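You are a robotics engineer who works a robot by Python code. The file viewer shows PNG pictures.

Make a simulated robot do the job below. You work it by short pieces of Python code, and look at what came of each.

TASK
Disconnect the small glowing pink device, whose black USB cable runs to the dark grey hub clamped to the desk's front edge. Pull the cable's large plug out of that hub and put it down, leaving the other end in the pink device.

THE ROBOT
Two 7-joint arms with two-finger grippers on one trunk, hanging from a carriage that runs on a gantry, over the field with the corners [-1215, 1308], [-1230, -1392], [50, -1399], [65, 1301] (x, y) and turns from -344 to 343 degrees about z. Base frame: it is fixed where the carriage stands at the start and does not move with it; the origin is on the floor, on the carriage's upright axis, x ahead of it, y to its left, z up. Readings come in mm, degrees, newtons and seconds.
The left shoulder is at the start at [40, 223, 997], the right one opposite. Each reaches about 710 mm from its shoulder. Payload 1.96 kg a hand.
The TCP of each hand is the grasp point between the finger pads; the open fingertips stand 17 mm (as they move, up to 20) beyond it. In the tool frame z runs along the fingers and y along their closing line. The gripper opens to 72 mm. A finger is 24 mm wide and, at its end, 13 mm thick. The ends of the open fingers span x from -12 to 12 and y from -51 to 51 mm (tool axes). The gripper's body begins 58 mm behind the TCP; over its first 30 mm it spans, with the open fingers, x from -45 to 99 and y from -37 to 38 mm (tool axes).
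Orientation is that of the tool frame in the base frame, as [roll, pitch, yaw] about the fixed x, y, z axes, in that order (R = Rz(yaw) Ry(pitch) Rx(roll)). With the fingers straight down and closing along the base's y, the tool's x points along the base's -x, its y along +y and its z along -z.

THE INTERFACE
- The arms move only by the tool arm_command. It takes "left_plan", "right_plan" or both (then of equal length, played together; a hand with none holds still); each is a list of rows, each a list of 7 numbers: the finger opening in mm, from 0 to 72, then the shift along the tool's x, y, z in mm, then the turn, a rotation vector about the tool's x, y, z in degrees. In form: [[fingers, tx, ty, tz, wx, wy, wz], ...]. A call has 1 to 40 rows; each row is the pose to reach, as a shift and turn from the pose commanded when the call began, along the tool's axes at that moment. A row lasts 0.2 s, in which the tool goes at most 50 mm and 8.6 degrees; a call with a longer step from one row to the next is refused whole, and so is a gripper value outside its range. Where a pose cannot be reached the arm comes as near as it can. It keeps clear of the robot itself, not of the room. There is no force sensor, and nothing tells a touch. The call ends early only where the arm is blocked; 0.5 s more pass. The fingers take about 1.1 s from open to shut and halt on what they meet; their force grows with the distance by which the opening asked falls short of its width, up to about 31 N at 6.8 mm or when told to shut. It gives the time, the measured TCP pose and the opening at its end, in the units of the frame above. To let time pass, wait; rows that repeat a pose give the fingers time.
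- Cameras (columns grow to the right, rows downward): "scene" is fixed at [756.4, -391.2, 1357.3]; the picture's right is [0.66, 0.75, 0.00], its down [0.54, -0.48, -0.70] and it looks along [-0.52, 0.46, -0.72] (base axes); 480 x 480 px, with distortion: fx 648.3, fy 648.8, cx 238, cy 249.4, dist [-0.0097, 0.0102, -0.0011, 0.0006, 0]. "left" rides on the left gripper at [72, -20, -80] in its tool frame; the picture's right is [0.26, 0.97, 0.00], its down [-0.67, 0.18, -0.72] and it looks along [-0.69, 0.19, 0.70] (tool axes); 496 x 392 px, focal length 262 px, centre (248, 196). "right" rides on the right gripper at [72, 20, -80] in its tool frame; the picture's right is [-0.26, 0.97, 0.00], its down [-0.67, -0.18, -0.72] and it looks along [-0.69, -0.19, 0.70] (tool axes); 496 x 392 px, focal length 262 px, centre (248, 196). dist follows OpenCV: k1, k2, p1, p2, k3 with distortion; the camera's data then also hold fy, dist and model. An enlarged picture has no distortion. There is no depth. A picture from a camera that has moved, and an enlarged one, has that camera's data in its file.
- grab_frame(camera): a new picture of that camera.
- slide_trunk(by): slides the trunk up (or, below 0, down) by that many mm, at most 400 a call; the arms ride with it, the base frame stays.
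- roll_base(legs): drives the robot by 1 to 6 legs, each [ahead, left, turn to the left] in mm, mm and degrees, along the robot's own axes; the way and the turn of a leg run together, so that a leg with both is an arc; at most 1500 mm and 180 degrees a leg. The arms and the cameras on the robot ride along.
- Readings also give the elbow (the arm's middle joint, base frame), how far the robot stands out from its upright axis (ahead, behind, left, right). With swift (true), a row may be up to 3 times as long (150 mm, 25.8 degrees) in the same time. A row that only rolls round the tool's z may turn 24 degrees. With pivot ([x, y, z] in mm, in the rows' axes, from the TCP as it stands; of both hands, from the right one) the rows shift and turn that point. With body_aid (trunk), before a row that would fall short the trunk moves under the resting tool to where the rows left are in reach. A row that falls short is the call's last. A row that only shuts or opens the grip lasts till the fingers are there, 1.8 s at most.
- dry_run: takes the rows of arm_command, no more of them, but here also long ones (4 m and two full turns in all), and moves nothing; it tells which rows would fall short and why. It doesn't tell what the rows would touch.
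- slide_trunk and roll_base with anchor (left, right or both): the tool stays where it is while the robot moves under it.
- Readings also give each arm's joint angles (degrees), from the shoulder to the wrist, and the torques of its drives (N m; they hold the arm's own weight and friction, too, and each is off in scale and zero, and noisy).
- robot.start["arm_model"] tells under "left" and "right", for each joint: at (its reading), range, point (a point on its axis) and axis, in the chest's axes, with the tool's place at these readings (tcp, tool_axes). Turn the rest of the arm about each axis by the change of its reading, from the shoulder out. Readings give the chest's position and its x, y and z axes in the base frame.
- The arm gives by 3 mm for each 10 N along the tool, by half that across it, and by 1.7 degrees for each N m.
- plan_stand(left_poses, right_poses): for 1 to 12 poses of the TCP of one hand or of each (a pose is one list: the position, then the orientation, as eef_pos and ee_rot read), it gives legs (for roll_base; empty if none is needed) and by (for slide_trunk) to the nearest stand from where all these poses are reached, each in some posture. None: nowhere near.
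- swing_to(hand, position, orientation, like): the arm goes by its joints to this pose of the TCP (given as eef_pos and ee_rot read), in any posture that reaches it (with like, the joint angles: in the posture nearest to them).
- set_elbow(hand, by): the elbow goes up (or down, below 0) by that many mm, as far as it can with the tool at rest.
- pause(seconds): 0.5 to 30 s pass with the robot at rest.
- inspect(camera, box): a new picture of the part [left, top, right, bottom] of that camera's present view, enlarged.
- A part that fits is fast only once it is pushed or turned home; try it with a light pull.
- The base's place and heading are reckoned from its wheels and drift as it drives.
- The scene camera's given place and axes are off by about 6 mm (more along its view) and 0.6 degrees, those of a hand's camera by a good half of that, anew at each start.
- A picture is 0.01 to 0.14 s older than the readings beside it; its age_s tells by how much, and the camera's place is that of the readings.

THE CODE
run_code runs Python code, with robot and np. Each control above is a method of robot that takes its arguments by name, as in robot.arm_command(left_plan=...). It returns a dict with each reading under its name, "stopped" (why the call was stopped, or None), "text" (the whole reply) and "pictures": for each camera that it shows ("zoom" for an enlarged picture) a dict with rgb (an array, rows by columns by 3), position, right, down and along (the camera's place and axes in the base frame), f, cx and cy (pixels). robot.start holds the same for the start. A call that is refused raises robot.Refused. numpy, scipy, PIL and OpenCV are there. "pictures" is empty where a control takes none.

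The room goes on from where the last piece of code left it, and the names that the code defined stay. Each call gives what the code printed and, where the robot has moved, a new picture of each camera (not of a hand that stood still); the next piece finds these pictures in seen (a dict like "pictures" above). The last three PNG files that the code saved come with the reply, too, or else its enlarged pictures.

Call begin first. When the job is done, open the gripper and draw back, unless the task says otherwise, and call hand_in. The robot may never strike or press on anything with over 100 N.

Request:
begin()

```text
The code runs in /workdir/runs/start0.
time: 0.0
left_eef_pos: [355.5, 93.3, 973.8]
left_ee_rot: [-180.0, 0.0, 180.0]
left_finger_gap: 72.0
left_joint angles: [163.3, 2.9, 34.3, 103.0, 25.6, -62.2, 9.6]
left_joint torques: [10.88, 3.95, 1.35, -4.07, 0.0, 0.09, 0.05]
left_elbow: [135.5, 219.9, 1241.5]
right_eef_pos: [371.1, -227.7, 993.7]
right_ee_rot: [180.0, 0.1, -179.9]
right_finger_gap: 72.0
right_joint angles: [169.0, -8.6, -13.7, 103.3, -26.9, -65.5, 12.7]
right_joint torques: [8.19, -0.21, -1.96, -7.85, 0.02, -0.13, -0.07]
right_elbow: [115.6, -189.1, 1247.5]
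trunk travel left (down, up): [-400.0, 440.0]
robot x, y, heading: [1.1, 3.2, 0.1]
stands out: [415.0, 94.0, 286.0, 284.0]
chest position: [1.4, 0.7, 997.5]
chest axes: [[1.0, 0.0, 0.0], [0.0, 1.0, 0.0], [0.0, 0.0, 1.0]]
at 0 s; pictures: scene, right, left
```

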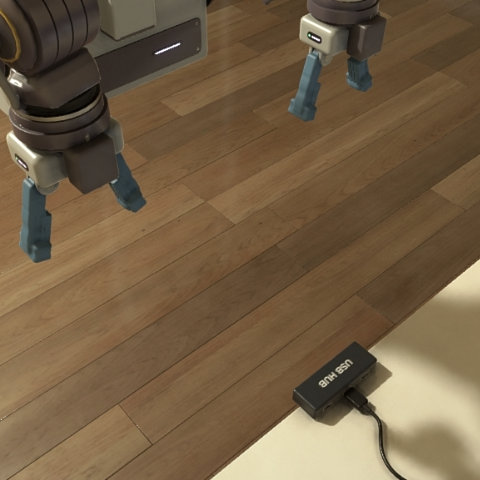

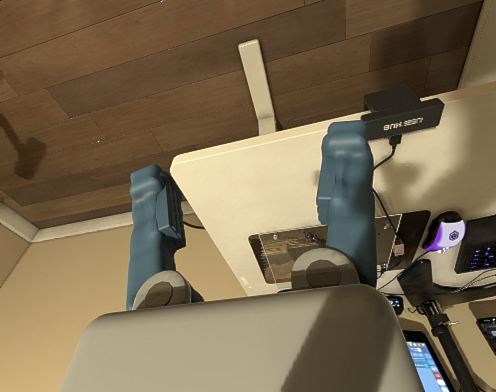

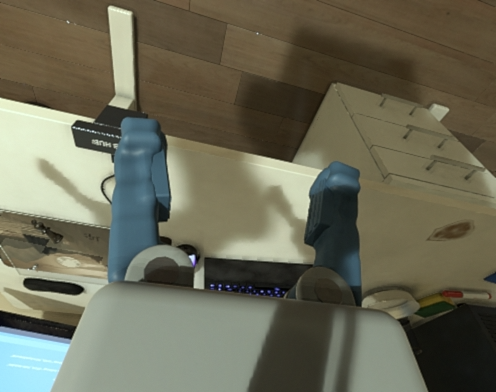

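```python
import numpy as np, json
from PIL import Image
print(robot.start.keys())
print(robot.start['text'])
for k,p in robot.start['pictures'].items():
    print(k,{a:(b if a!='rgb' else b.shape) for a,b in p.items()})
print(robot.start['arm_model'])
r=robot.inspect(camera='scene',box=[280,320,440,480])
r2=robot.inspect(camera='right',box=[330,70,496,236])
r3=robot.inspect(camera='right',box=[330,180,496,346])
```

```text
dict_keys(['stopped', 'text', 'time', 'left_eef_pos', 'left_ee_rot', 'left_finger_gap', 'left_joint angles', 'left_joint torques', 'left_elbow', 'right_eef_pos', 'right_ee_rot', 'right_finger_gap', 'right_joint angles', 'right_joint torques', 'right_elbow', 'trunk travel left (down, up)', 'robot x, y, heading', 'stands out', 'chest position', 'chest axes', 'pictures', 'arm_model'])
time: 0.0
left_eef_pos: [355.5, 93.3, 973.8]
left_ee_rot: [-180.0, 0.0, 180.0]
left_finger_gap: 72.0
left_joint angles: [163.3, 2.9, 34.3, 103.0, 25.6, -62.2, 9.6]
left_joint torques: [10.88, 3.95, 1.35, -4.07, 0.0, 0.09, 0.05]
left_elbow: [135.5, 219.9, 1241.5]
right_eef_pos: [371.1, -227.7, 993.7]
right_ee_rot: [180.0, 0.1, -179.9]
right_finger_gap: 72.0
right_joint angles: [169.0, -8.6, -13.7, 103.3, -26.9, -65.5, 12.7]
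right_joint torques: [8.19, -0.21, -1.96, -7.85, 0.02, -0.13, -0.07]
right_elbow: [115.6, -189.1, 1247.5]
trunk travel left (down, up): [-400.0, 440.0]
robot x, y, heading: [1.1, 3.2, 0.1]
stands out: [415.0, 94.0, 286.0, 284.0]
chest position: [1.4, 0.7, 997.5]
chest axes: [[1.0, 0.0, 0.0], [0.0, 1.0, 0.0], [0.0, 0.0, 1.0]]
scene {'position': array([ 756.4, -391.2, 1357.3]), 'right': array([0.6638, 0.7479, 0.    ]), 'down': array([ 0.5353, -0.4751, -0.6984]), 'along': array([-0.5224,  0.4636, -0.7157]), 'f': 648.3, 'cx': 238.0, 'cy': 249.4, 'fy': 648.8, 'dist': array([-0.0097,  0.0102, -0.0011,  0.0006,  0.    ]), 'model': 'radial', 'age_s': 0.091, 'rgb': (480, 480, 3)}
right {'position': array([ 299.2, -208.1, 1072.8]), 'right': array([ 2.621e-01,  9.651e-01, -1.000e-04]), 'down': array([ 0.6742, -0.1831,  0.7155]), 'along': array([ 0.6905, -0.1876, -0.6987]), 'f': 261.5, 'cx': 248.0, 'cy': 196.0, 'age_s': 0.096, 'rgb': (392, 496, 3)}
left {'position': array([ 284.1,   74.9, 1054.9]), 'right': array([-2.628e-01,  9.649e-01,  1.000e-04]), 'down': array([0.6744, 0.1836, 0.7152]), 'along': array([ 0.6901,  0.1882, -0.6989]), 'f': 261.5, 'cx': 248.0, 'cy': 196.0, 'age_s': 0.075, 'rgb': (392, 496, 3)}
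{'left': {'at': [163.32, 2.87, 34.26, 102.99, 25.6, -62.25, 9.59], 'range': [[-66.0, 170.0], [-23.0, 147.0], [-147.0, 147.0], [2.0, 144.0], [-84.0, 84.0], [-115.0, 115.0], [-172.0, 172.0]], 'point': [[40.0, 157.9, 0.0], [40.0, 222.7, 0.0], [62.4, 226.6, 74.8], [136.9, 220.1, 243.5], [295.5, 103.9, 182.4], [356.1, 93.7, 150.1], [356.1, 93.7, 95.1]], 'axis': [[0.0, -1.0, 0.0], [-0.9579, 0.0, 0.287], [-0.2866, -0.0501, -0.9567], [0.5274, 0.8254, -0.2012], [0.4591, -0.0776, 0.885], [-0.1667, -0.986, 0.0], [-0.0001, 0.0, 1.0]], 'slides': [False, False, False, False, False, False, False], 'tcp': [356.1, 93.7, -22.9], 'tool_axes': [[-1.0, 0.0, -0.0001], [0.0, 1.0, 0.0], [0.0001, 0.0, -1.0]]}, 'right': {'at': [169.0, -8.58, -13.73, 103.3, -26.93, -65.5, 12.74], 'range': [[-66.0, 170.0], [-23.0, 147.0], [-147.0, 147.0], [2.0, 144.0], [-84.0, 84.0], [-115.0, 115.0], [-172.0, 172.0]], 'point': [[40.0, -157.9, 0.0], [40.0, -222.7, 0.0], [54.7, -211.0, 75.9], [115.8, -190.3, 248.8], [308.9, -241.4, 198.6], [370.5, -227.4, 169.8], [370.5, -227.4, 114.8]], 'axis': [[0.0, -1.0, 0.0], [0.9816, 0.0, -0.1908], [0.1886, 0.1492, 0.9706], [0.2053, 0.9606, -0.1876], [-0.4044, -0.0913, -0.91], [0.2205, -0.9754, -0.0002], [0.0, 0.0002, -1.0]], 'slides': [False, False, False, False, False, False, False], 'tcp': [370.5, -227.4, -3.2], 'tool_axes': [[-1.0, 0.0, 0.0], [0.0, 1.0, 0.0002], [0.0, 0.0002, -1.0]]}}
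at 0 s; pictures: 002_zoom.png, 003_zoom.png, 004_zoom.png
```

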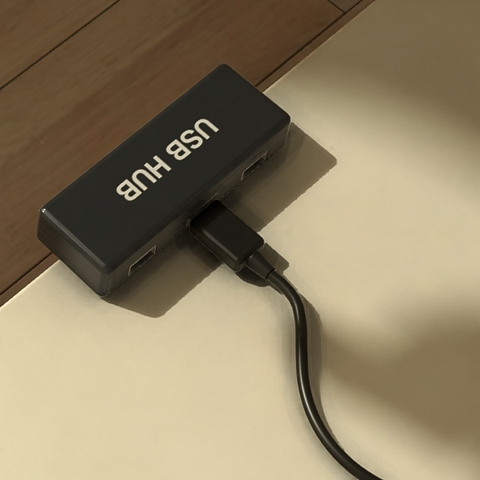

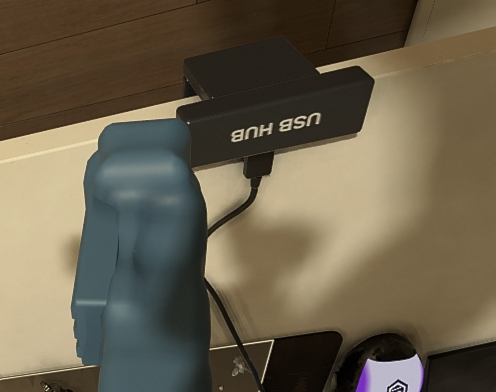

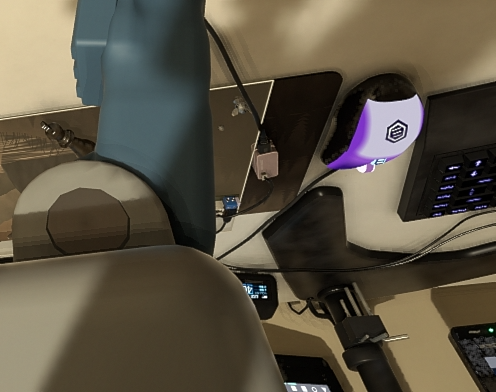

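```python
from scipy.spatial.transform import Rotation as Ro
import cv2
def ray(p,u,v):
    fy=p.get('fy',p['f'])
    x=(u-p['cx'])/p['f']; y=(v-p['cy'])/fy
    if 'dist' in p and p['dist'] is not None:
        K=np.array([[p['f'],0,p['cx']],[0,fy,p['cy']],[0,0,1]])
        x,y=cv2.undistortPoints(np.array([[[u,v]]],float),K,np.array(p['dist'],float))[0,0]
    d=np.array(p['along'])+x*np.array(p['right'])+y*np.array(p['down'])
    return np.array(p['position'],float),d/np.linalg.norm(d)
def tri(*rs):
    A=np.zeros((3,3));b=np.zeros(3)
    for o,d in rs:
        M=np.eye(3)-np.outer(d,d);A+=M;b+=M@o
    x=np.linalg.solve(A,b)
    return x.round(1),[round(float(np.linalg.norm(np.cross(x-o,d))),1) for o,d in rs]
def onz(r,z):
    o,d=r; return (o+d*(z-o[2])/d[2]).round(1)
def proj(p,X):
    d=np.array(X,float)-p['position']; z=d@p['along']
    return np.array([p['cx']+p['f']*(d@p['right'])/z,p['cy']+p.get('fy',p['f'])*(d@p['down'])/z]).round(1)
S=r['pictures']['zoom'];R2=r2['pictures']['zoom'];R3=r3['pictures']['zoom']
print({a:b for a,b in S.items() if a!='rgb'});print({a:b for a,b in R2.items() if a!='rgb'})
print('hub top +y +x',tri(ray(S,290,117),ray(R2,374,82)))
print('hub top +y -x',tri(ray(S,223,64),ray(R2,360,66)))
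print('plug rear',tri(ray(S,250,253),ray(R2,258,175)))
print('U',tri(ray(S,207,128),ray(R2,314,121)))
print('B',tri(ray(S,129,190),ray(R2,238,135)))
r4=robot.inspect(camera='left',box=[50,90,170,210])
r5=robot.inspect(camera='right',box=[370,215,440,285])
```

```text
{'position': array([ 756.4, -391.2, 1357.3]), 'right': array([0.6638, 0.7479, 0.    ]), 'down': array([ 0.5353, -0.4751, -0.6984]), 'along': array([-0.5224,  0.4636, -0.7157]), 'f': 1939.9, 'cx': -125.7, 'cy': -211.4, 'age_s': 0.091}
{'position': array([ 299.2, -208.1, 1072.8]), 'right': array([ 2.621e-01,  9.651e-01, -1.000e-04]), 'down': array([ 0.6742, -0.1831,  0.7155]), 'along': array([ 0.6905, -0.1876, -0.6987]), 'f': 617.4, 'cx': -89.6, 'cy': 297.5, 'age_s': 0.096}
hub top +y +x (array([538.2,  15.2, 727.1]), [3.6, 3.6])
hub top +y -x (array([513.2,  -3.4, 748. ]), [7.4, 7.4])
plug rear (array([573.1, -53. , 747.5]), [3.1, 3.1])
U (array([532.4, -32.5, 759.9]), [3.4, 3.4])
B (array([531.1, -72.8, 759.3]), [3.3, 3.3])
at 0 s; pictures: 005_zoom.png, 006_zoom.png
```

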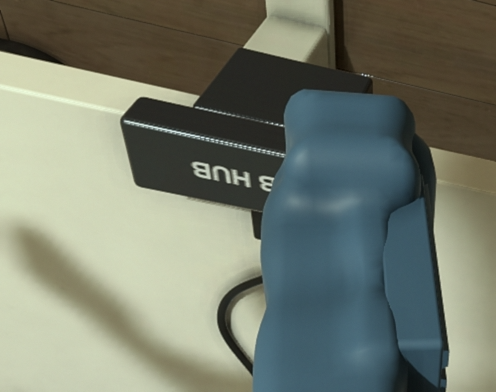

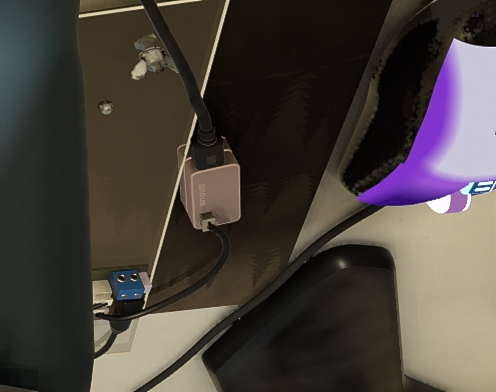

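```python
for yaw in (180,0):
    poses=[[562,-53,755,180,0,yaw],[620,-53,755,180,0,yaw],[620,-53,850,180,0,yaw],[562,-53,860,180,0,yaw]]
    try:
        q=robot.plan_stand(right_poses=poses); print(yaw,q['text'])
    except Exception as e: print(yaw,e)
    try:
        q=robot.plan_stand(left_poses=poses); print('L',yaw,q['text'])
    except Exception as e: print(yaw,e)
Z=r5['pictures']['zoom']
print(onz(ray(Z,212,190),750))
```

```text
180 legs: [[55.1, 76.7, 0.0], [0.0, 0.0, 30.0]]
by: 0.0
L 180 legs: [[53.9, -148.3, 0.0], [0.0, 0.0, -30.0]]
by: 0.0
0 legs: [[55.1, 76.7, 0.0], [0.0, 0.0, 30.0]]
by: 0.0
L 0 legs: [[53.9, -148.3, 0.0], [0.0, 0.0, -30.0]]
by: 0.0
[869.1 -15.1 750. ]
at 0 s; pictures: scene
```

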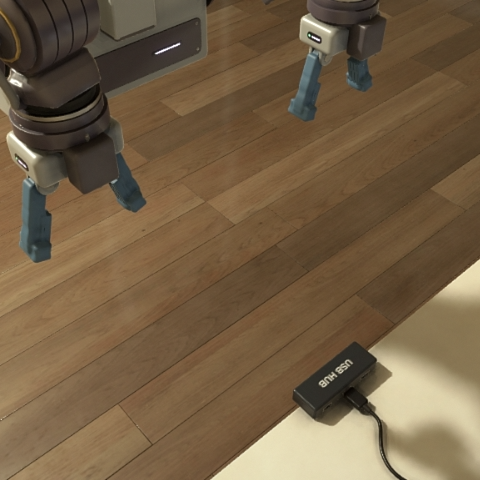

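```python
q=robot.roll_base(legs=[[52,77,0],[0,0,30]]); print(q['text'])
```

```text
time: 2.7
left_eef_pos: [313.5, 336.0, 974.8]
left_ee_rot: [179.9, 0.0, -150.1]
left_finger_gap: 72.0
left_joint angles: [163.3, 2.9, 34.3, 103.0, 25.6, -62.2, 9.6]
left_joint torques: [10.67, 3.22, 1.45, -4.21, 0.03, 0.03, 0.03]
left_elbow: [59.8, 336.5, 1242.9]
right_eef_pos: [486.3, 65.3, 993.7]
right_ee_rot: [180.0, 0.0, -150.0]
right_finger_gap: 72.0
right_joint angles: [169.0, -8.6, -13.7, 103.3, -26.9, -65.5, 12.7]
right_joint torques: [8.58, 0.09, -2.43, -7.57, 0.08, -0.1, -0.01]
right_elbow: [248.3, -27.4, 1246.9]
trunk travel left (down, up): [-400.0, 440.0]
robot x, y, heading: [55.3, 77.9, 29.8]
stands out: [415.0, 94.0, 286.0, 284.0]
chest position: [51.3, 76.5, 997.3]
chest axes: [[0.8665, 0.4992, 0.0], [-0.4992, 0.8665, 0.0], [0.0, 0.0, 1.0]]
at 3 s; pictures: scene, right, left
```

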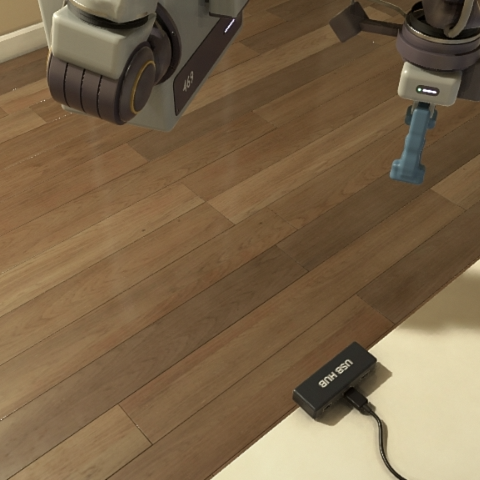

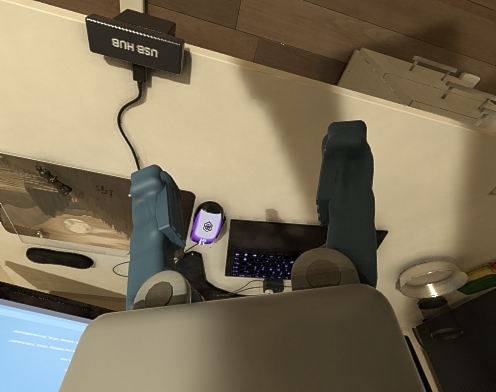

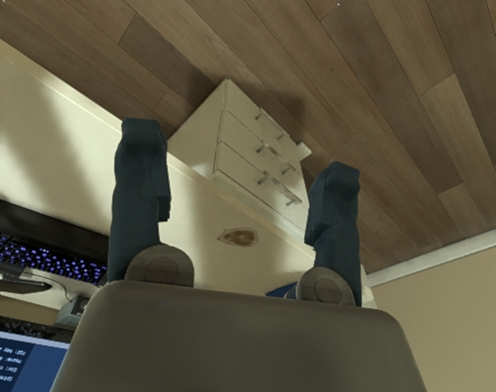

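```python
st=q
A0=robot.inspect(camera='right',box=[80,0,200,120])['pictures']['zoom']
def RM(e): return Ro.from_euler('xyz',e,degrees=True)
def rows_to(pos,rot,g,step=30,rstep=6,hand='right',cur=None):
    cur=cur or st
    p0=np.array(cur[hand+'_eef_pos']);R0=RM(cur[hand+'_ee_rot'])
    t=R0.inv().apply(np.array(pos,float)-p0); w=np.degrees((R0.inv()*RM(rot)).as_rotvec())
    n=max(1,int(np.ceil(max(np.linalg.norm(t)/step,np.linalg.norm(w)/rstep))))
    return [[float(g)]+[float(x) for x in t*i/n]+[float(x) for x in w*i/n] for i in range(1,n+1)]
def show(q):
    print(q['stopped'],{k:q[k] for k in ['time','right_eef_pos','right_ee_rot','right_finger_gap','right_joint angles','right_joint torques']})
def go(pos,rot,g,**k):
    global st
    st=robot.arm_command(right_plan=rows_to(pos,rot,g,**k)); show(st); return st
rows=rows_to([540,-53,860],[180,0,180],72)
print(robot.dry_run(right_plan=rows)['text'])
go([540,-53,860],[180,0,180],72)
A1=robot.inspect(camera='right',box=[170,60,330,220])['pictures']['zoom']
```

```text
every row is in reach
None {'time': 4.6, 'right_eef_pos': [540.5, -54.5, 860.7], 'right_ee_rot': [-180.0, -0.3, -179.9], 'right_finger_gap': 72.0, 'right_joint angles': [151.3, 2.4, -30.1, 110.9, -16.4, -41.9, 13.1], 'right_joint torques': [9.3, -3.43, -2.58, -5.88, 0.12, -0.02, -0.07]}
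at 5 s; pictures: scene, right, 014_zoom.png, 017_zoom.png
```

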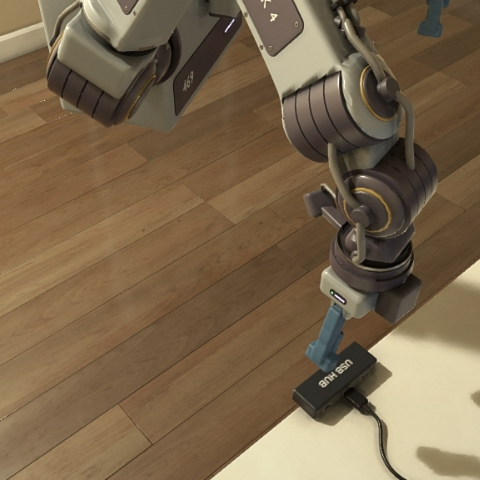

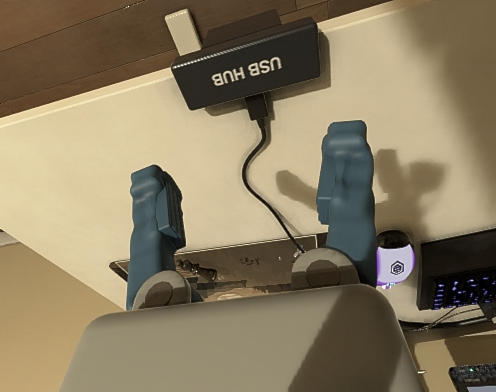

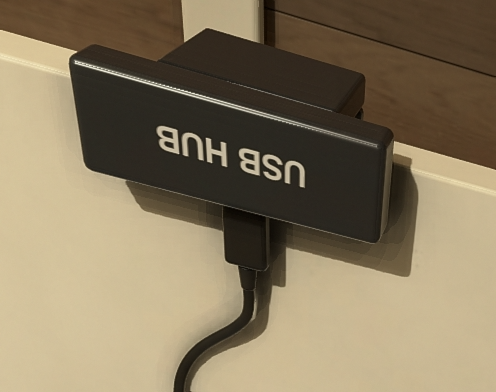

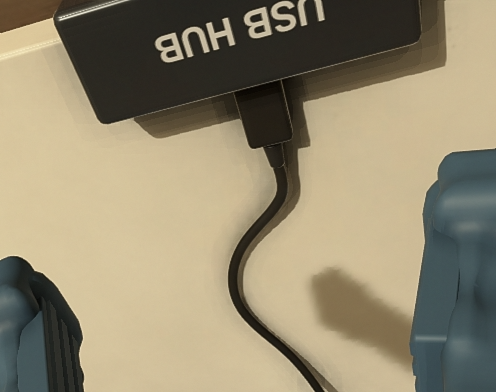

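```python
B1=robot.inspect(camera='right',box=[160,10,330,150])['pictures']['zoom']
go([600,-53,830],[180,0,180],72)
print(proj(seen['right'],[565,-53,750]), proj(st['pictures']['right'],[565,-53,750]) if 'right' in st['pictures'] else None)
B2=robot.inspect(camera='right',box=[160,0,330,134])['pictures']['zoom']
```

```text
None {'time': 5.7, 'right_eef_pos': [600.7, -53.4, 829.3], 'right_ee_rot': [-180.0, 0.2, 179.7], 'right_finger_gap': 72.0, 'right_joint angles': [138.9, 9.3, -27.4, 93.7, -15.8, -44.3, 14.8], 'right_joint torques': [11.4, -3.54, -2.25, -6.24, 0.12, -0.03, -0.05]}
[259.8 110.1] None
at 6 s; pictures: scene, right, 019_zoom.png, 021_zoom.png
```

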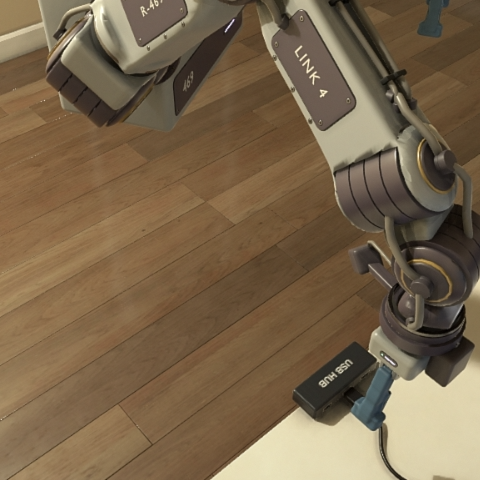

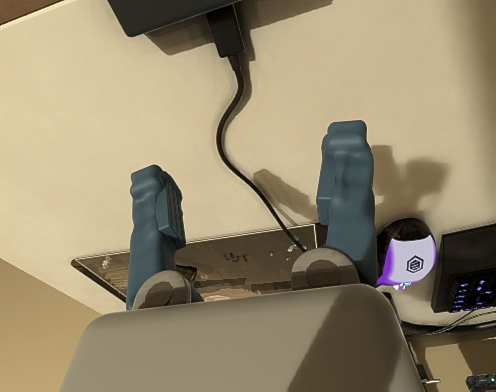

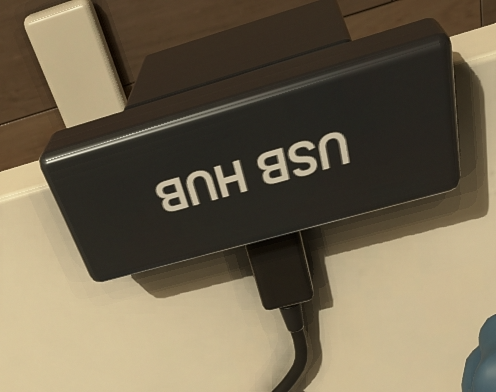

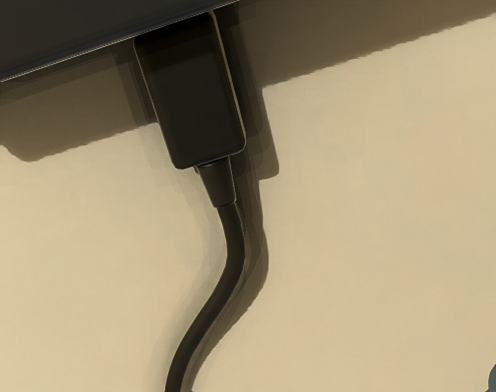

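```python
print('rear -y',tri(ray(A0,226,263),ray(B1,264,309),ray(B2,174,168)))
print('rear +y',tri(ray(A0,266,269),ray(B1,311,299),ray(B2,245,150)))
print('relief',tri(ray(A0,248,290),ray(B1,295,330),ray(B2,226,205)))
print('hub +x-y',tri(ray(A0,86,167),ray(B1,95,281),ray(seen['right'],128,36)))
print('hub +x+y',tri(ray(A0,378,242),ray(B1,457,187)))
print('U',tri(ray(A0,294,175),ray(B1,334,150)))
print('B',tri(ray(A0,169,140),ray(B1,173,194)))
print('with scene', tri(ray(A0,226,263),ray(B1,264,309),ray(B2,174,168),ray(S,238,262)))
for z in (745,750,755):
    print(z,[onz(ray(B2,*uv),z) for uv in [(135,42),(213,12),(174,168),(245,150),(226,205)]])
Z2=robot.inspect(camera='scene',box=[320,360,400,440])['pictures']['zoom']
```

```text
rear -y (array([579.1, -62.2, 736.5]), [3.6, 1.6, 2.4])
rear +y (array([581. , -48. , 731.9]), [2.4, 1.7, 2.0])
relief (array([591. , -55.2, 731.6]), [2.9, 1.6, 2.3])
hub +x-y (array([ 550.1, -101.5,  754. ]), [2.9, 2.2, 0.8])
hub +x+y (array([559.7,  -3.6, 732.4]), [0.5, 0.5])
U (array([541. , -34.4, 736.1]), [1.4, 1.4])
B (array([544.3, -81. , 726.2]), [1.5, 1.5])
with scene (array([573.2, -58.8, 750.7]), [3.9, 3.6, 1.8, 1.5])
745 [array([553. , -61.1, 745. ]), array([552.6, -46.4, 745. ]), array([574.5, -61.6, 745. ]), array([575.2, -47.2, 745. ]), array([584. , -53.8, 745. ])]
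750 [array([552.2, -60.2, 750. ]), array([551.8, -45.9, 750. ]), array([573.1, -60.7, 750. ]), array([573.7, -46.7, 750. ]), array([582.3, -53.1, 750. ])]
755 [array([551.5, -59.3, 755. ]), array([551.1, -45.5, 755. ]), array([571.7, -59.8, 755. ]), array([572.3, -46.2, 755. ]), array([580.6, -52.5, 755. ])]
at 6 s; pictures: 023_zoom.png
```

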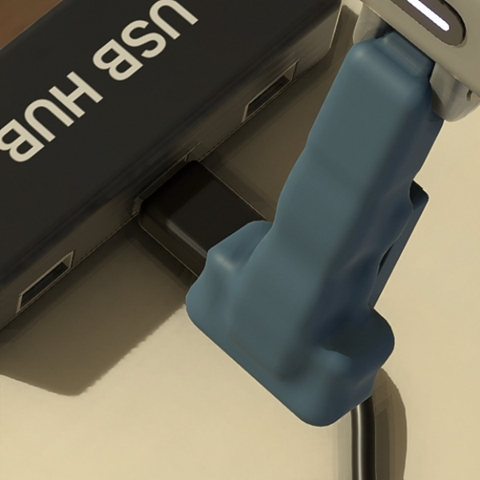

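```python
V={}
def view(name,X=[562,-53,745],half=70):
    full=robot.grab_frame(camera='right')['pictures']['right']
    u,v=proj(full,X); hw=half*496/392
    l=int(np.clip(u-hw,0,496-2*hw));t=int(np.clip(v-half,0,392-2*half))
    z=robot.inspect(camera='right',box=[l,t,int(l+2*hw),int(t+2*half)])['pictures']['zoom']
    V[name]=dict(z=z,full=full,pos=np.array(st['right_eef_pos']),rot=np.array(st['right_ee_rot']))
    return z
go([560,-53,825],[180,0,180],72); view('y180')
go([560,-53,825],[180,0,-90],72,rstep=8); view('y270')
print(robot.dry_run(right_plan=rows_to([560,-53,825],[180,0,-20],72))['text'])
go([560,-53,825],[180,0,-25],72,rstep=8); view('y335')
```

```text
None {'time': 6.6, 'right_eef_pos': [558.4, -52.5, 826.7], 'right_ee_rot': [-179.9, 0.5, -179.8], 'right_finger_gap': 72.0, 'right_joint angles': [144.1, 5.2, -28.2, 106.8, -15.5, -37.3, 13.3], 'right_joint torques': [10.51, -3.64, -2.14, -5.97, -0.03, -0.19, -0.07]}
None {'time': 9.4, 'right_eef_pos': [559.8, -51.7, 823.3], 'right_ee_rot': [179.8, 0.1, -89.8], 'right_finger_gap': 72.0, 'right_joint angles': [136.8, -2.8, -40.2, 104.3, -35.3, -35.6, -68.1], 'right_joint torques': [11.11, -3.09, -5.37, -5.42, -0.04, -0.02, -0.11]}
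every row is in reach
None {'time': 11.7, 'right_eef_pos': [560.9, -52.2, 824.5], 'right_ee_rot': [179.9, 0.2, -25.0], 'right_finger_gap': 72.0, 'right_joint angles': [131.1, -7.7, -49.4, 102.8, -48.5, -33.0, -127.4], 'right_joint torques': [10.72, -2.81, -6.81, -5.09, 0.03, 0.0, -0.12]}
at 12 s; pictures: scene, right, 026_zoom.png, 029_zoom.png, 033_zoom.png
```

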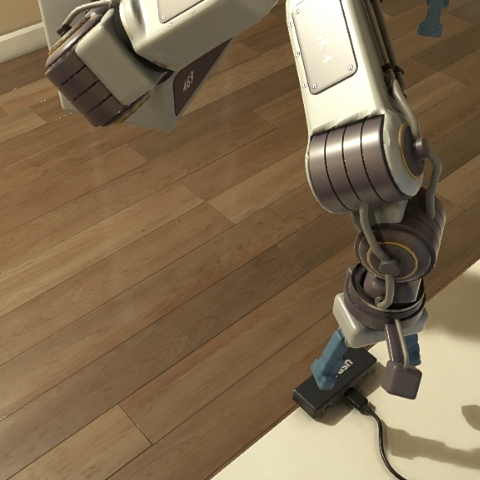

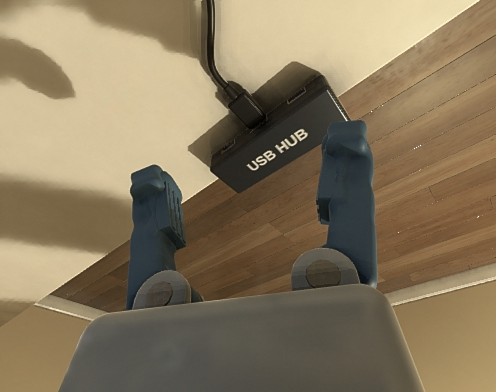

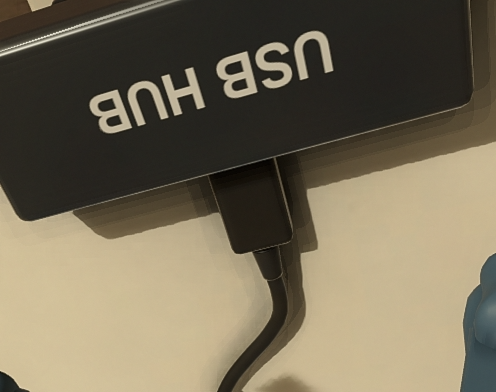

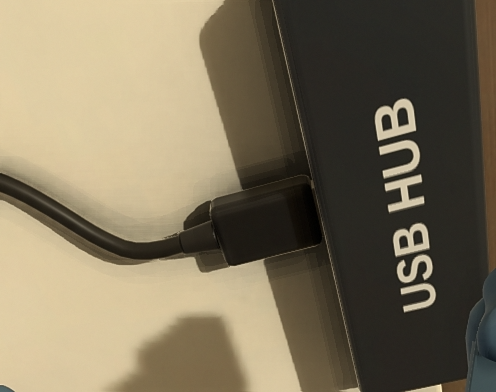

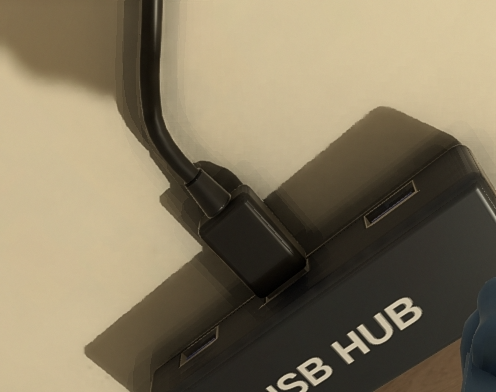

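```python
def bright(p,name,box=None,s=2,g=0.55):
    im=p['rgb']
    if box: im=im[box[1]:box[3],box[0]:box[2]]
    im=(255*(im/255.)**g).astype(np.uint8)
    im=cv2.resize(im,None,fx=s,fy=s,interpolation=cv2.INTER_CUBIC)
    Image.fromarray(im).save(name)
for k in V: bright(V[k]['z'],k+'.png')
```

```text
at 12 s; pictures: y180.png, y270.png, y335.png
```

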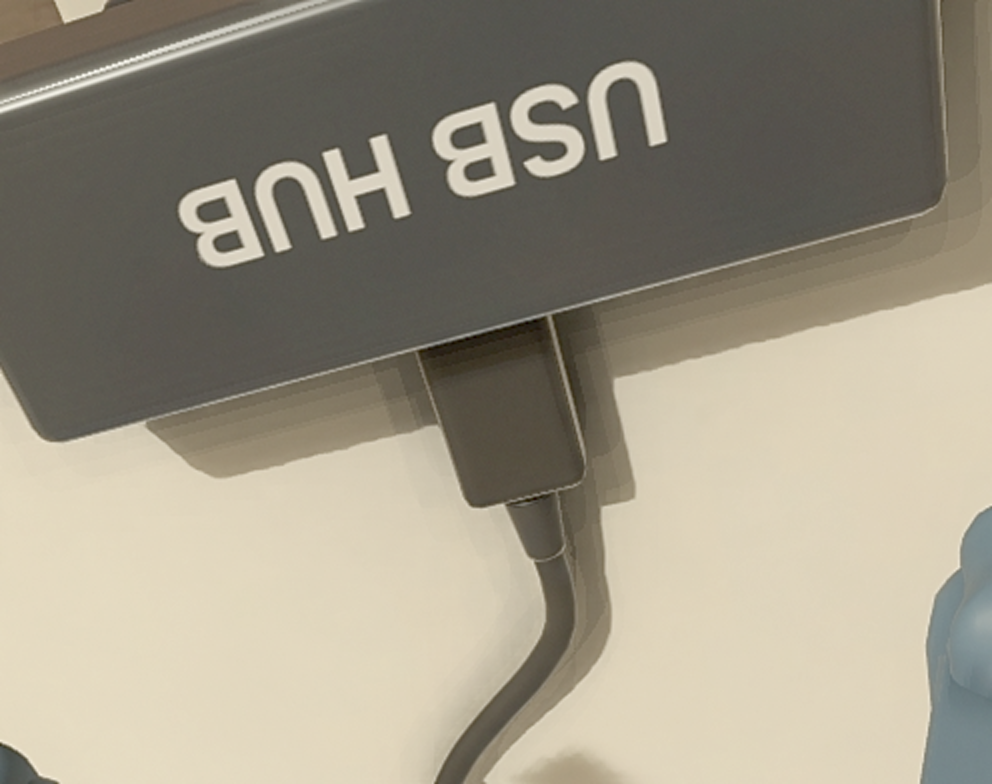

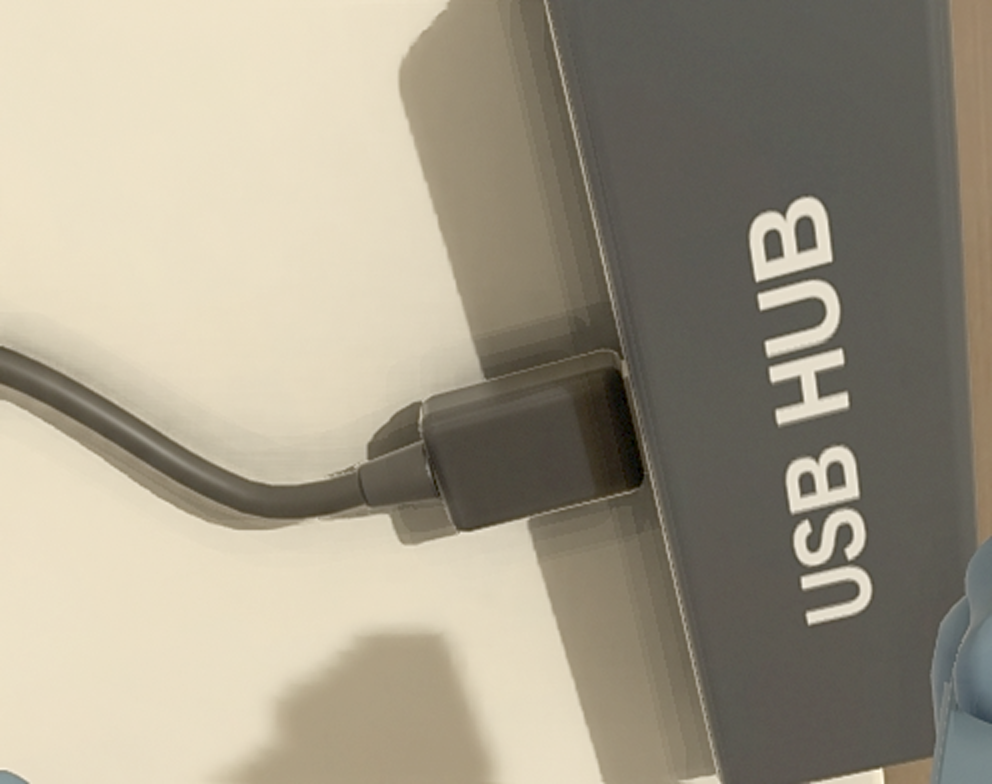

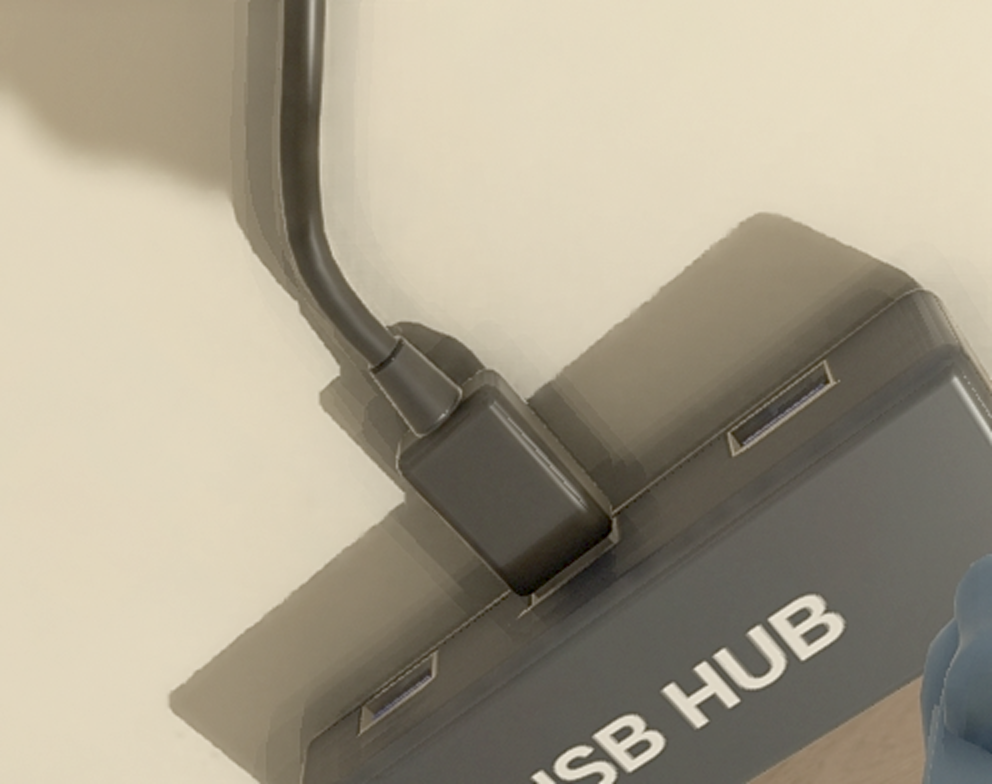

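```python
from scipy.optimize import least_squares
obs={
'Htl':{'y180':(411,215),'y270':(776,424),'y335':(662,688)},
'Hbl':{'y180':(386,134),'y270':(849,409),'y335':(700,729)},
'Bbl':{'y180':(233,179),'y270':(833,262)},
'Utl':{'y180':(668,141),'y270':(807,625)},
'sh_plug':{'y180':(635,497),'y270':(404,545),'y335':(321,398)},
'sh_int':{'y180':(614,379),'y270':(528,520),'y335':(406,497)},
'sh_c':{'y180':(218,477),'y270':(400,68),'y335':(765,212)},
'relief':{'y180':(545,553),'y270':(363,486),'y335':(388,353)},
'rear+y':{'y180':(583,482),'y270':(462,531),'y335':(399,468)},
'rear-y':{'y180':(470,505),'y270':(427,430),'y335':(485,397)},
'front+y':{'y270':(642,486),'y335':(523,596)},
}
obs={k:{n:((u-0.5)/2,(v-0.5)/2) for n,(u,v) in o.items()} for k,o in obs.items()}
for k,o in obs.items(): print(k,tri(*[ray(V[n]['z'],*uv) for n,uv in o.items()]))
def corr(p,x):
    C=np.array([p['right'],p['down'],p['along']]).T
    C2=C@Ro.from_rotvec(np.radians(x[3:6])).as_matrix()
    q=dict(p);q['position']=np.array(p['position'])+C@x[:3];q['right'],q['down'],q['along']=C2.T
    return q
def projf(p,X):
    d=np.array(X,float)-p['position']; z=d@p['along']
    return np.array([p['cx']+p['f']*(d@p['right'])/z,p['cy']+p.get('fy',p['f'])*(d@p['down'])/z])
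def BA(obs):
    ks=list(obs)
    X0=np.concatenate([tri(*[ray(V[n]['z'],*uv) for n,uv in obs[k].items()])[0] for k in ks])
    def res(x):
        r=list(x[:3]/2.5)+list(x[3:6]/0.3)
        C={n:corr(V[n]['z'],x) for n in V}
        for i,k in enumerate(ks):
            for n,uv in obs[k].items():
                r+=list((projf(C[n],x[6+3*i:9+3*i])-uv)/2.0)
        return np.array(r)
    s=least_squares(res,np.concatenate([np.zeros(6),X0]))
    cov=np.linalg.inv(s.jac.T@s.jac);sd=np.sqrt(np.diag(cov))
    print('cam',s.x[:6].round(2),sd[:6].round(2),'rms',np.sqrt(np.mean(s.fun[6:]**2))*2)
    for i,k in enumerate(ks): print(k,s.x[6+3*i:9+3*i].round(1),sd[6+3*i:9+3*i].round(1))
    return s.x[:6]
cx_=BA(obs)
```

```text
Htl (array([533.4, -52.7, 767.7]), [0.3, 0.9, 1.0])
Hbl (array([526.4, -52.7, 768.1]), [0.3, 0.9, 0.9])
Bbl (array([526.6, -67.1, 766.8]), [0.2, 0.2])
Utl (array([533.6, -29.5, 766.7]), [0.2, 0.2])
sh_plug (array([576.2, -40.2, 750.1]), [0.2, 0.8, 0.8])
sh_int (array([561.7, -39.4, 749.8]), [0.3, 0.7, 0.9])
sh_c (array([561.3, -86.6, 749.4]), [0.4, 1.0, 0.8])
relief (array([576.8, -51.3, 756.3]), [0.2, 0.9, 0.9])
rear+y (array([567.8, -44.7, 758.7]), [0.2, 0.8, 0.9])
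rear-y (array([567.7, -56.9, 758.8]), [0.8, 0.8, 1.3])
front+y (array([547.9, -44.7, 758.7]), [0.9, 0.9])
cam [ 0.55 -1.76 -2.35  0.22 -0.01  0.05] [0.76 2.47 2.47 0.28 0.27 0.28] rms 1.9531196273594071
Htl [531.9 -52.6 761.4] [0.9 0.3 5.3]
Hbl [524.6 -52.6 761.8] [1.1 0.3 5.3]
Bbl [524.9 -67.4 760.7] [1.2 0.6 5.3]
Utl [532.2 -28.1 760.6] [1.  0.8 5.4]
sh_plug [576.7 -39.6 743. ] [0.6 0.5 6. ]
sh_int [561.5 -38.7 742.6] [0.3 0.5 6. ]
sh_c [561.  -88.3 742.2] [0.3 1.2 6. ]
relief [577.3 -51.2 749.6] [0.6 0.3 5.7]
rear+y [567.9 -44.3 752. ] [0.4 0.4 5.7]
rear-y [567.7 -57.  752.1] [0.4 0.3 5.7]
front+y [546.8 -44.5 751.9] [0.6 0.7 5.8]
at 12 s; pictures: none, as the robot has not moved
```

```python
go([560,-53,825],[180,0,-90],72,rstep=8)
go([560,-53,825],[180,0,180],72,rstep=8)
def tilt(ax,deg,yaw=180): return (Ro.from_rotvec(np.radians(deg)*np.array(ax,float))*RM([180,0,yaw])).as_euler('xyz',degrees=True)
go([545,-53,820],tilt([0,1,0],30),72); view('tp',X=[548,-53,755],half=80)
go([490,-53,840],tilt([0,1,0],-10),72); view('tm',X=[548,-53,755],half=80)
```

```text
None {'time': 14.0, 'right_eef_pos': [559.9, -53.1, 826.7], 'right_ee_rot': [179.9, 0.1, -90.1], 'right_finger_gap': 72.0, 'right_joint angles': [136.8, -3.3, -41.3, 104.7, -36.6, -35.5, -67.5], 'right_joint torques': [11.27, -3.08, -4.45, -5.23, 0.09, -0.12, -0.02]}
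None {'time': 17.0, 'right_eef_pos': [559.4, -54.8, 822.9], 'right_ee_rot': [-179.8, 0.3, 179.8], 'right_finger_gap': 72.0, 'right_joint angles': [143.5, 5.5, -28.3, 106.3, -15.3, -37.5, 13.5], 'right_joint torques': [11.01, -3.63, -2.28, -5.99, 0.12, -0.02, 0.02]}
None {'time': 18.6, 'right_eef_pos': [543.8, -52.0, 821.1], 'right_ee_rot': [179.9, -30.2, -179.8], 'right_finger_gap': 72.0, 'right_joint angles': [131.1, 18.8, -19.8, 82.0, -18.3, -76.1, 18.7], 'right_joint torques': [11.79, -3.13, -0.36, -6.42, -0.24, -0.73, -0.07]}
None {'time': 20.6, 'right_eef_pos': [490.3, -53.6, 840.0], 'right_ee_rot': [179.8, 10.2, 179.8], 'right_finger_gap': 72.0, 'right_joint angles': [157.2, -6.0, -29.5, 132.2, -15.9, -19.1, 12.4], 'right_joint torques': [7.82, -2.58, -2.55, -4.82, 0.17, 0.07, -0.07]}
at 21 s; pictures: scene, right, 039_zoom.png, 042_zoom.png
```

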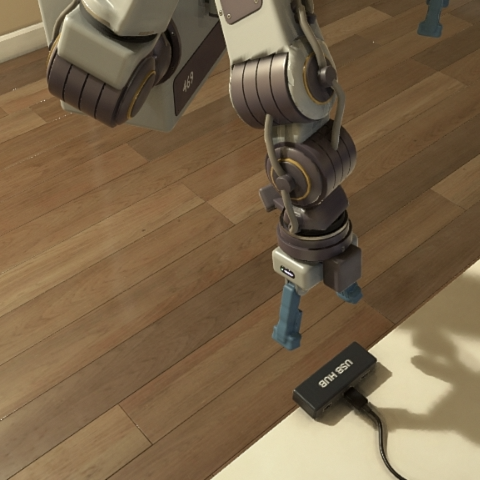

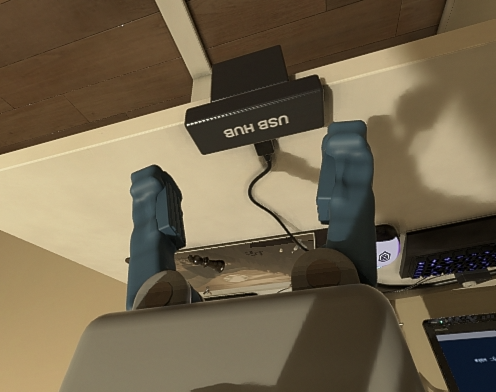

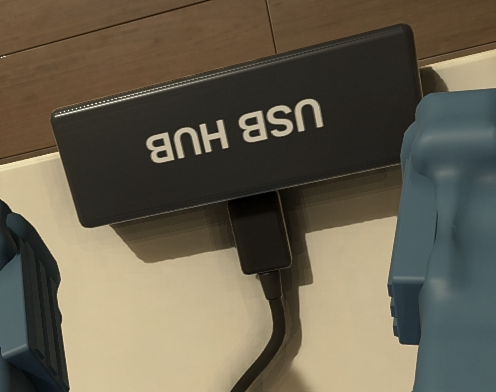

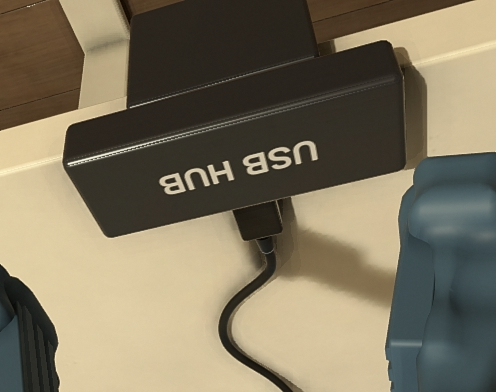

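```python
V['B1']=dict(z=B1);V['A0']=dict(z=A0)
# rectify every view on the hub's top plane and align lettering with y180
zt=762.;sc=8.
def rect(p,z=zt,x0=512,y0=-90,w=75,h=36):
    ys,xs=np.meshgrid(y0+np.arange(int(w*sc))/sc,x0+np.arange(int(h*sc))/sc)
    d=np.stack([xs,ys,np.full_like(xs,z)],-1)-p['position']; zz=d@p['along']
    u=p['cx']+p['f']*(d@p['right'])/zz; v=p['cy']+p['f']*(d@p['down'])/zz
    g=cv2.cvtColor(p['rgb'],cv2.COLOR_RGB2GRAY).astype(np.float32)
    return cv2.remap(g,u.astype(np.float32),v.astype(np.float32),cv2.INTER_LINEAR)
ref=rect(corr(V['y180']['z'],cx_))
tp=ref[int(10*sc):int(23*sc),int(10*sc):int(65*sc)]
pts={'T1':(526,-32),'T2':(531,-32),'T3':(526,-73),'T4':(531,-73)}
obs2={k:dict(o) for k,o in obs.items() if k not in('Htl','Hbl','Bbl','Utl')}
ims=[]
for n in ['y180','y270','tp','tm','B1','A0']:
    p=corr(V[n]['z'],cx_);im=rect(p);ims.append(im)
    m=cv2.matchTemplate(im,tp,cv2.TM_CCOEFF_NORMED);_,mx,_,loc=cv2.minMaxLoc(m)
    W=np.array([[1,0,loc[0]],[0,1,loc[1]]],np.float32)
    cc,W=cv2.findTransformECC(tp,im,W,cv2.MOTION_AFFINE,(3,200,1e-6),None,5)
    print(n,round(mx,2),round(cc,3),W.round(3).tolist())
    for k,(x,y) in pts.items():
        a=W@np.array([(y+90-10)*sc,(x-512-10)*sc,1])
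        obs2.setdefault(k,{})[n]=projf(p,[512+a[1]/sc,-90+a[0]/sc,zt])
obs2['Htl']=obs['Htl'];obs2['Hbl']=obs['Hbl']
obs2['sh_plug']['tp']=(313,283);obs2['relief']['tp']=(272,297);obs2['rear+y']['tp']=(290,266);obs2['rear-y']['tp']=(244,273)
cx2=BA(obs2)
Image.fromarray(np.vstack([np.hstack(ims[:2]),np.hstack(ims[2:4]),np.hstack(ims[4:])]).astype(np.uint8)).save('rect.png')
```

```text
y180 1.0 1.0 [[1.0, 0.0, 80.0], [-0.0, 1.0, 80.0]]
y270 0.98 0.998 [[1.0019999742507935, 0.004000000189989805, 68.927001953125], [-0.004000000189989805, 1.003999948501587, 82.10199737548828]]
tp 0.99 0.997 [[1.0019999742507935, 0.0010000000474974513, 70.0], [-0.0, 1.00600004196167, 69.2699966430664]]
tm 0.96 0.995 [[1.0130000114440918, -0.0010000000474974513, 70.25199890136719], [-0.0010000000474974513, 1.0169999599456787, 61.98400115966797]]
B1 0.95 0.998 [[1.0140000581741333, 0.0, 56.10200119018555], [-0.0010000000474974513, 1.0149999856948853, 70.95800018310547]]
A0 0.8 0.995 [[1.0369999408721924, 0.0, 87.68599700927734], [-0.0020000000949949026, 1.0429999828338623, 74.18599700927734]]
cam [-0.22  0.11 -8.76  0.48  0.35 -0.12] [0.42 0.53 0.69 0.14 0.14 0.14] rms 2.0387931300804056
sh_plug [577.5 -38.9 740.2] [0.3 0.3 1. ]
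sh_int [561.5 -38.  739.7] [0.3 0.4 1. ]
sh_c [561.2 -90.1 739.3] [0.3 0.3 1. ]
relief [578.  -51.2 747.3] [0.3 0.3 1. ]
rear+y [568.3 -44.  749.9] [0.3 0.3 0.9]
rear-y [568.1 -57.5 750.1] [0.3 0.3 0.9]
front+y [546.  -44.2 749.5] [0.4 0.7 1.5]
T1 [524.2 -31.9 759.5] [0.3 0.2 0.8]
T2 [529.5 -31.8 759.5] [0.3 0.2 0.8]
T3 [524.5 -75.3 759.4] [0.3 0.3 0.8]
T4 [529.8 -75.2 759.4] [0.3 0.3 0.8]
Htl [530.5 -52.9 759.8] [0.3 0.3 0.9]
Hbl [522.9 -52.9 760.2] [0.3 0.3 0.9]
at 21 s; pictures: rect.png
```

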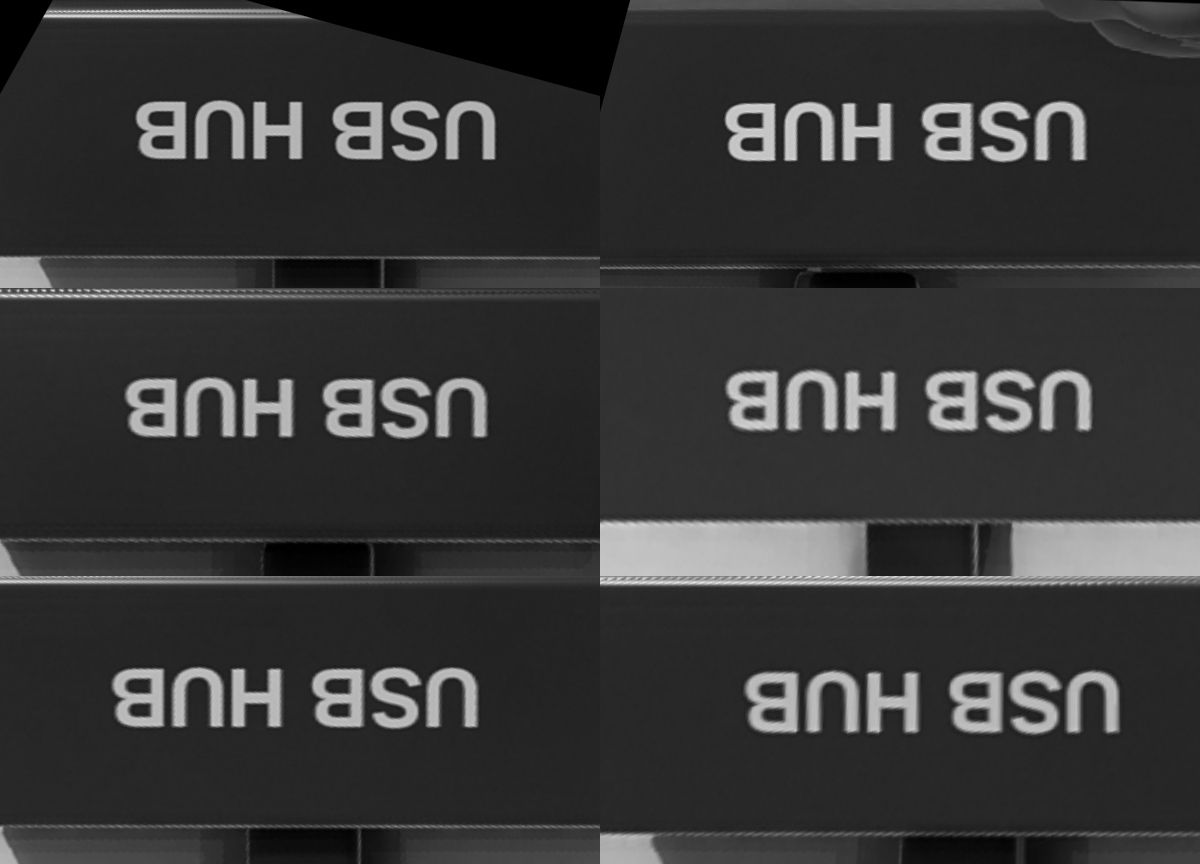

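```python
go([560,-51,815],[180,0,180],34)
go([560,-51,788],[180,0,180],34,step=10)
H1=robot.inspect(camera='right',box=[170,90,350,232])['pictures']['zoom']
Hs=robot.inspect(camera='scene',box=[300,320,420,440])['pictures']['zoom']
```

```text
None {'time': 21.7, 'right_eef_pos': [561.8, -51.0, 814.6], 'right_ee_rot': [-179.7, -0.2, -179.7], 'right_finger_gap': 34.0, 'right_joint angles': [141.1, 5.2, -28.4, 105.0, -16.9, -36.9, 14.3], 'right_joint torques': [11.32, -3.67, -2.92, -5.56, 0.18, -0.03, -0.11]}
None {'time': 22.8, 'right_eef_pos': [558.6, -50.3, 786.9], 'right_ee_rot': [179.9, 0.2, 179.8], 'right_finger_gap': 34.0, 'right_joint angles': [137.6, 6.3, -27.4, 105.8, -16.5, -32.1, 14.4], 'right_joint torques': [10.89, -2.71, -2.56, -5.1, 0.07, -0.03, -0.08]}
at 23 s; pictures: scene, right, 046_zoom.png, 047_zoom.png
```

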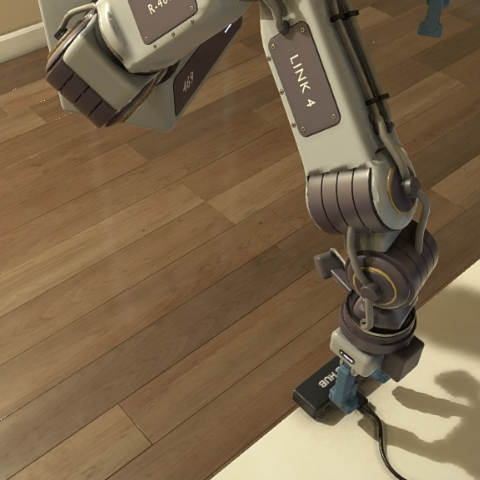

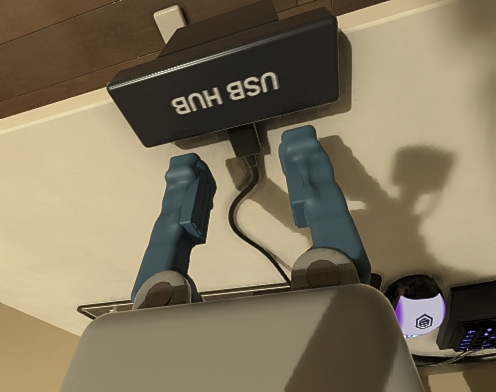

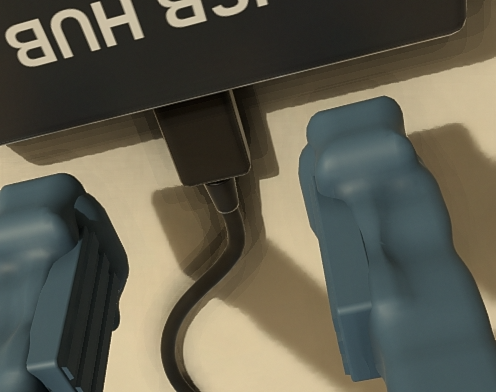

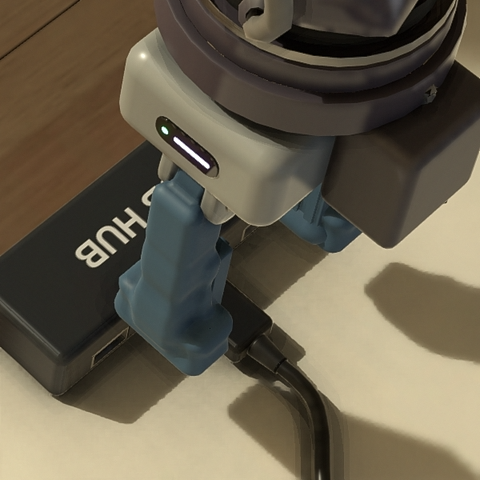

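```python
def toolpt(t,s=None):
    s=s or st
    return np.array(s['right_eef_pos'])+RM(s['right_ee_rot']).apply(t)
def overlay(p,name,g=34,extra=[]):
    im=(255*(p['rgb']/255.)**0.6).astype(np.uint8); im=cv2.resize(im,None,fx=2,fy=2,interpolation=cv2.INTER_CUBIC)
    c=corr(p,cx2)
    def P(X): return tuple(int(round(a)) for a in projf(c,X)*2+0.5)
    for sy in(-1,1):
        q=[P(toolpt([x,sy*g/2,z])) for x,z in[(12,20),(-12,20),(-12,0),(12,0)]]
        cv2.polylines(im,[np.array(q)],True,(255,0,0),1)
        q=[P(toolpt([x,sy*y,20])) for x,y in[(12,g/2),(-12,g/2),(-12,g/2+13),(12,g/2+13)]]
        cv2.polylines(im,[np.array(q)],True,(255,255,0),1)
    q=[P(X) for X in [(546,-43.5,750),(568.5,-43.5,750),(568.5,-58.3,750),(546,-58.3,750)]]
    cv2.polylines(im,[np.array(q)],True,(0,255,0),1)
    Image.fromarray(im).save(name)
H2=robot.inspect(camera='right',box=[150,100,350,258])['pictures']['zoom']
overlay(H2,'ov.png')
c=corr(H1,cx2)
print([onz(ray(c,*uv),759.5) for uv in [(5,144),(450,35)]],[onz(ray(c,*uv),750) for uv in [(185,186),(250,172),(155,110),(232,90)]])
```

```text
[array([543. , -84.5, 759.5]), array([543.1,  -5.2, 759.5])] [array([567.5, -57.8, 750. ]), array([567.7, -43.9, 750. ]), array([548.9, -58.2, 750. ]), array([548.6, -43. , 750. ])]
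at 23 s; pictures: ov.png
```

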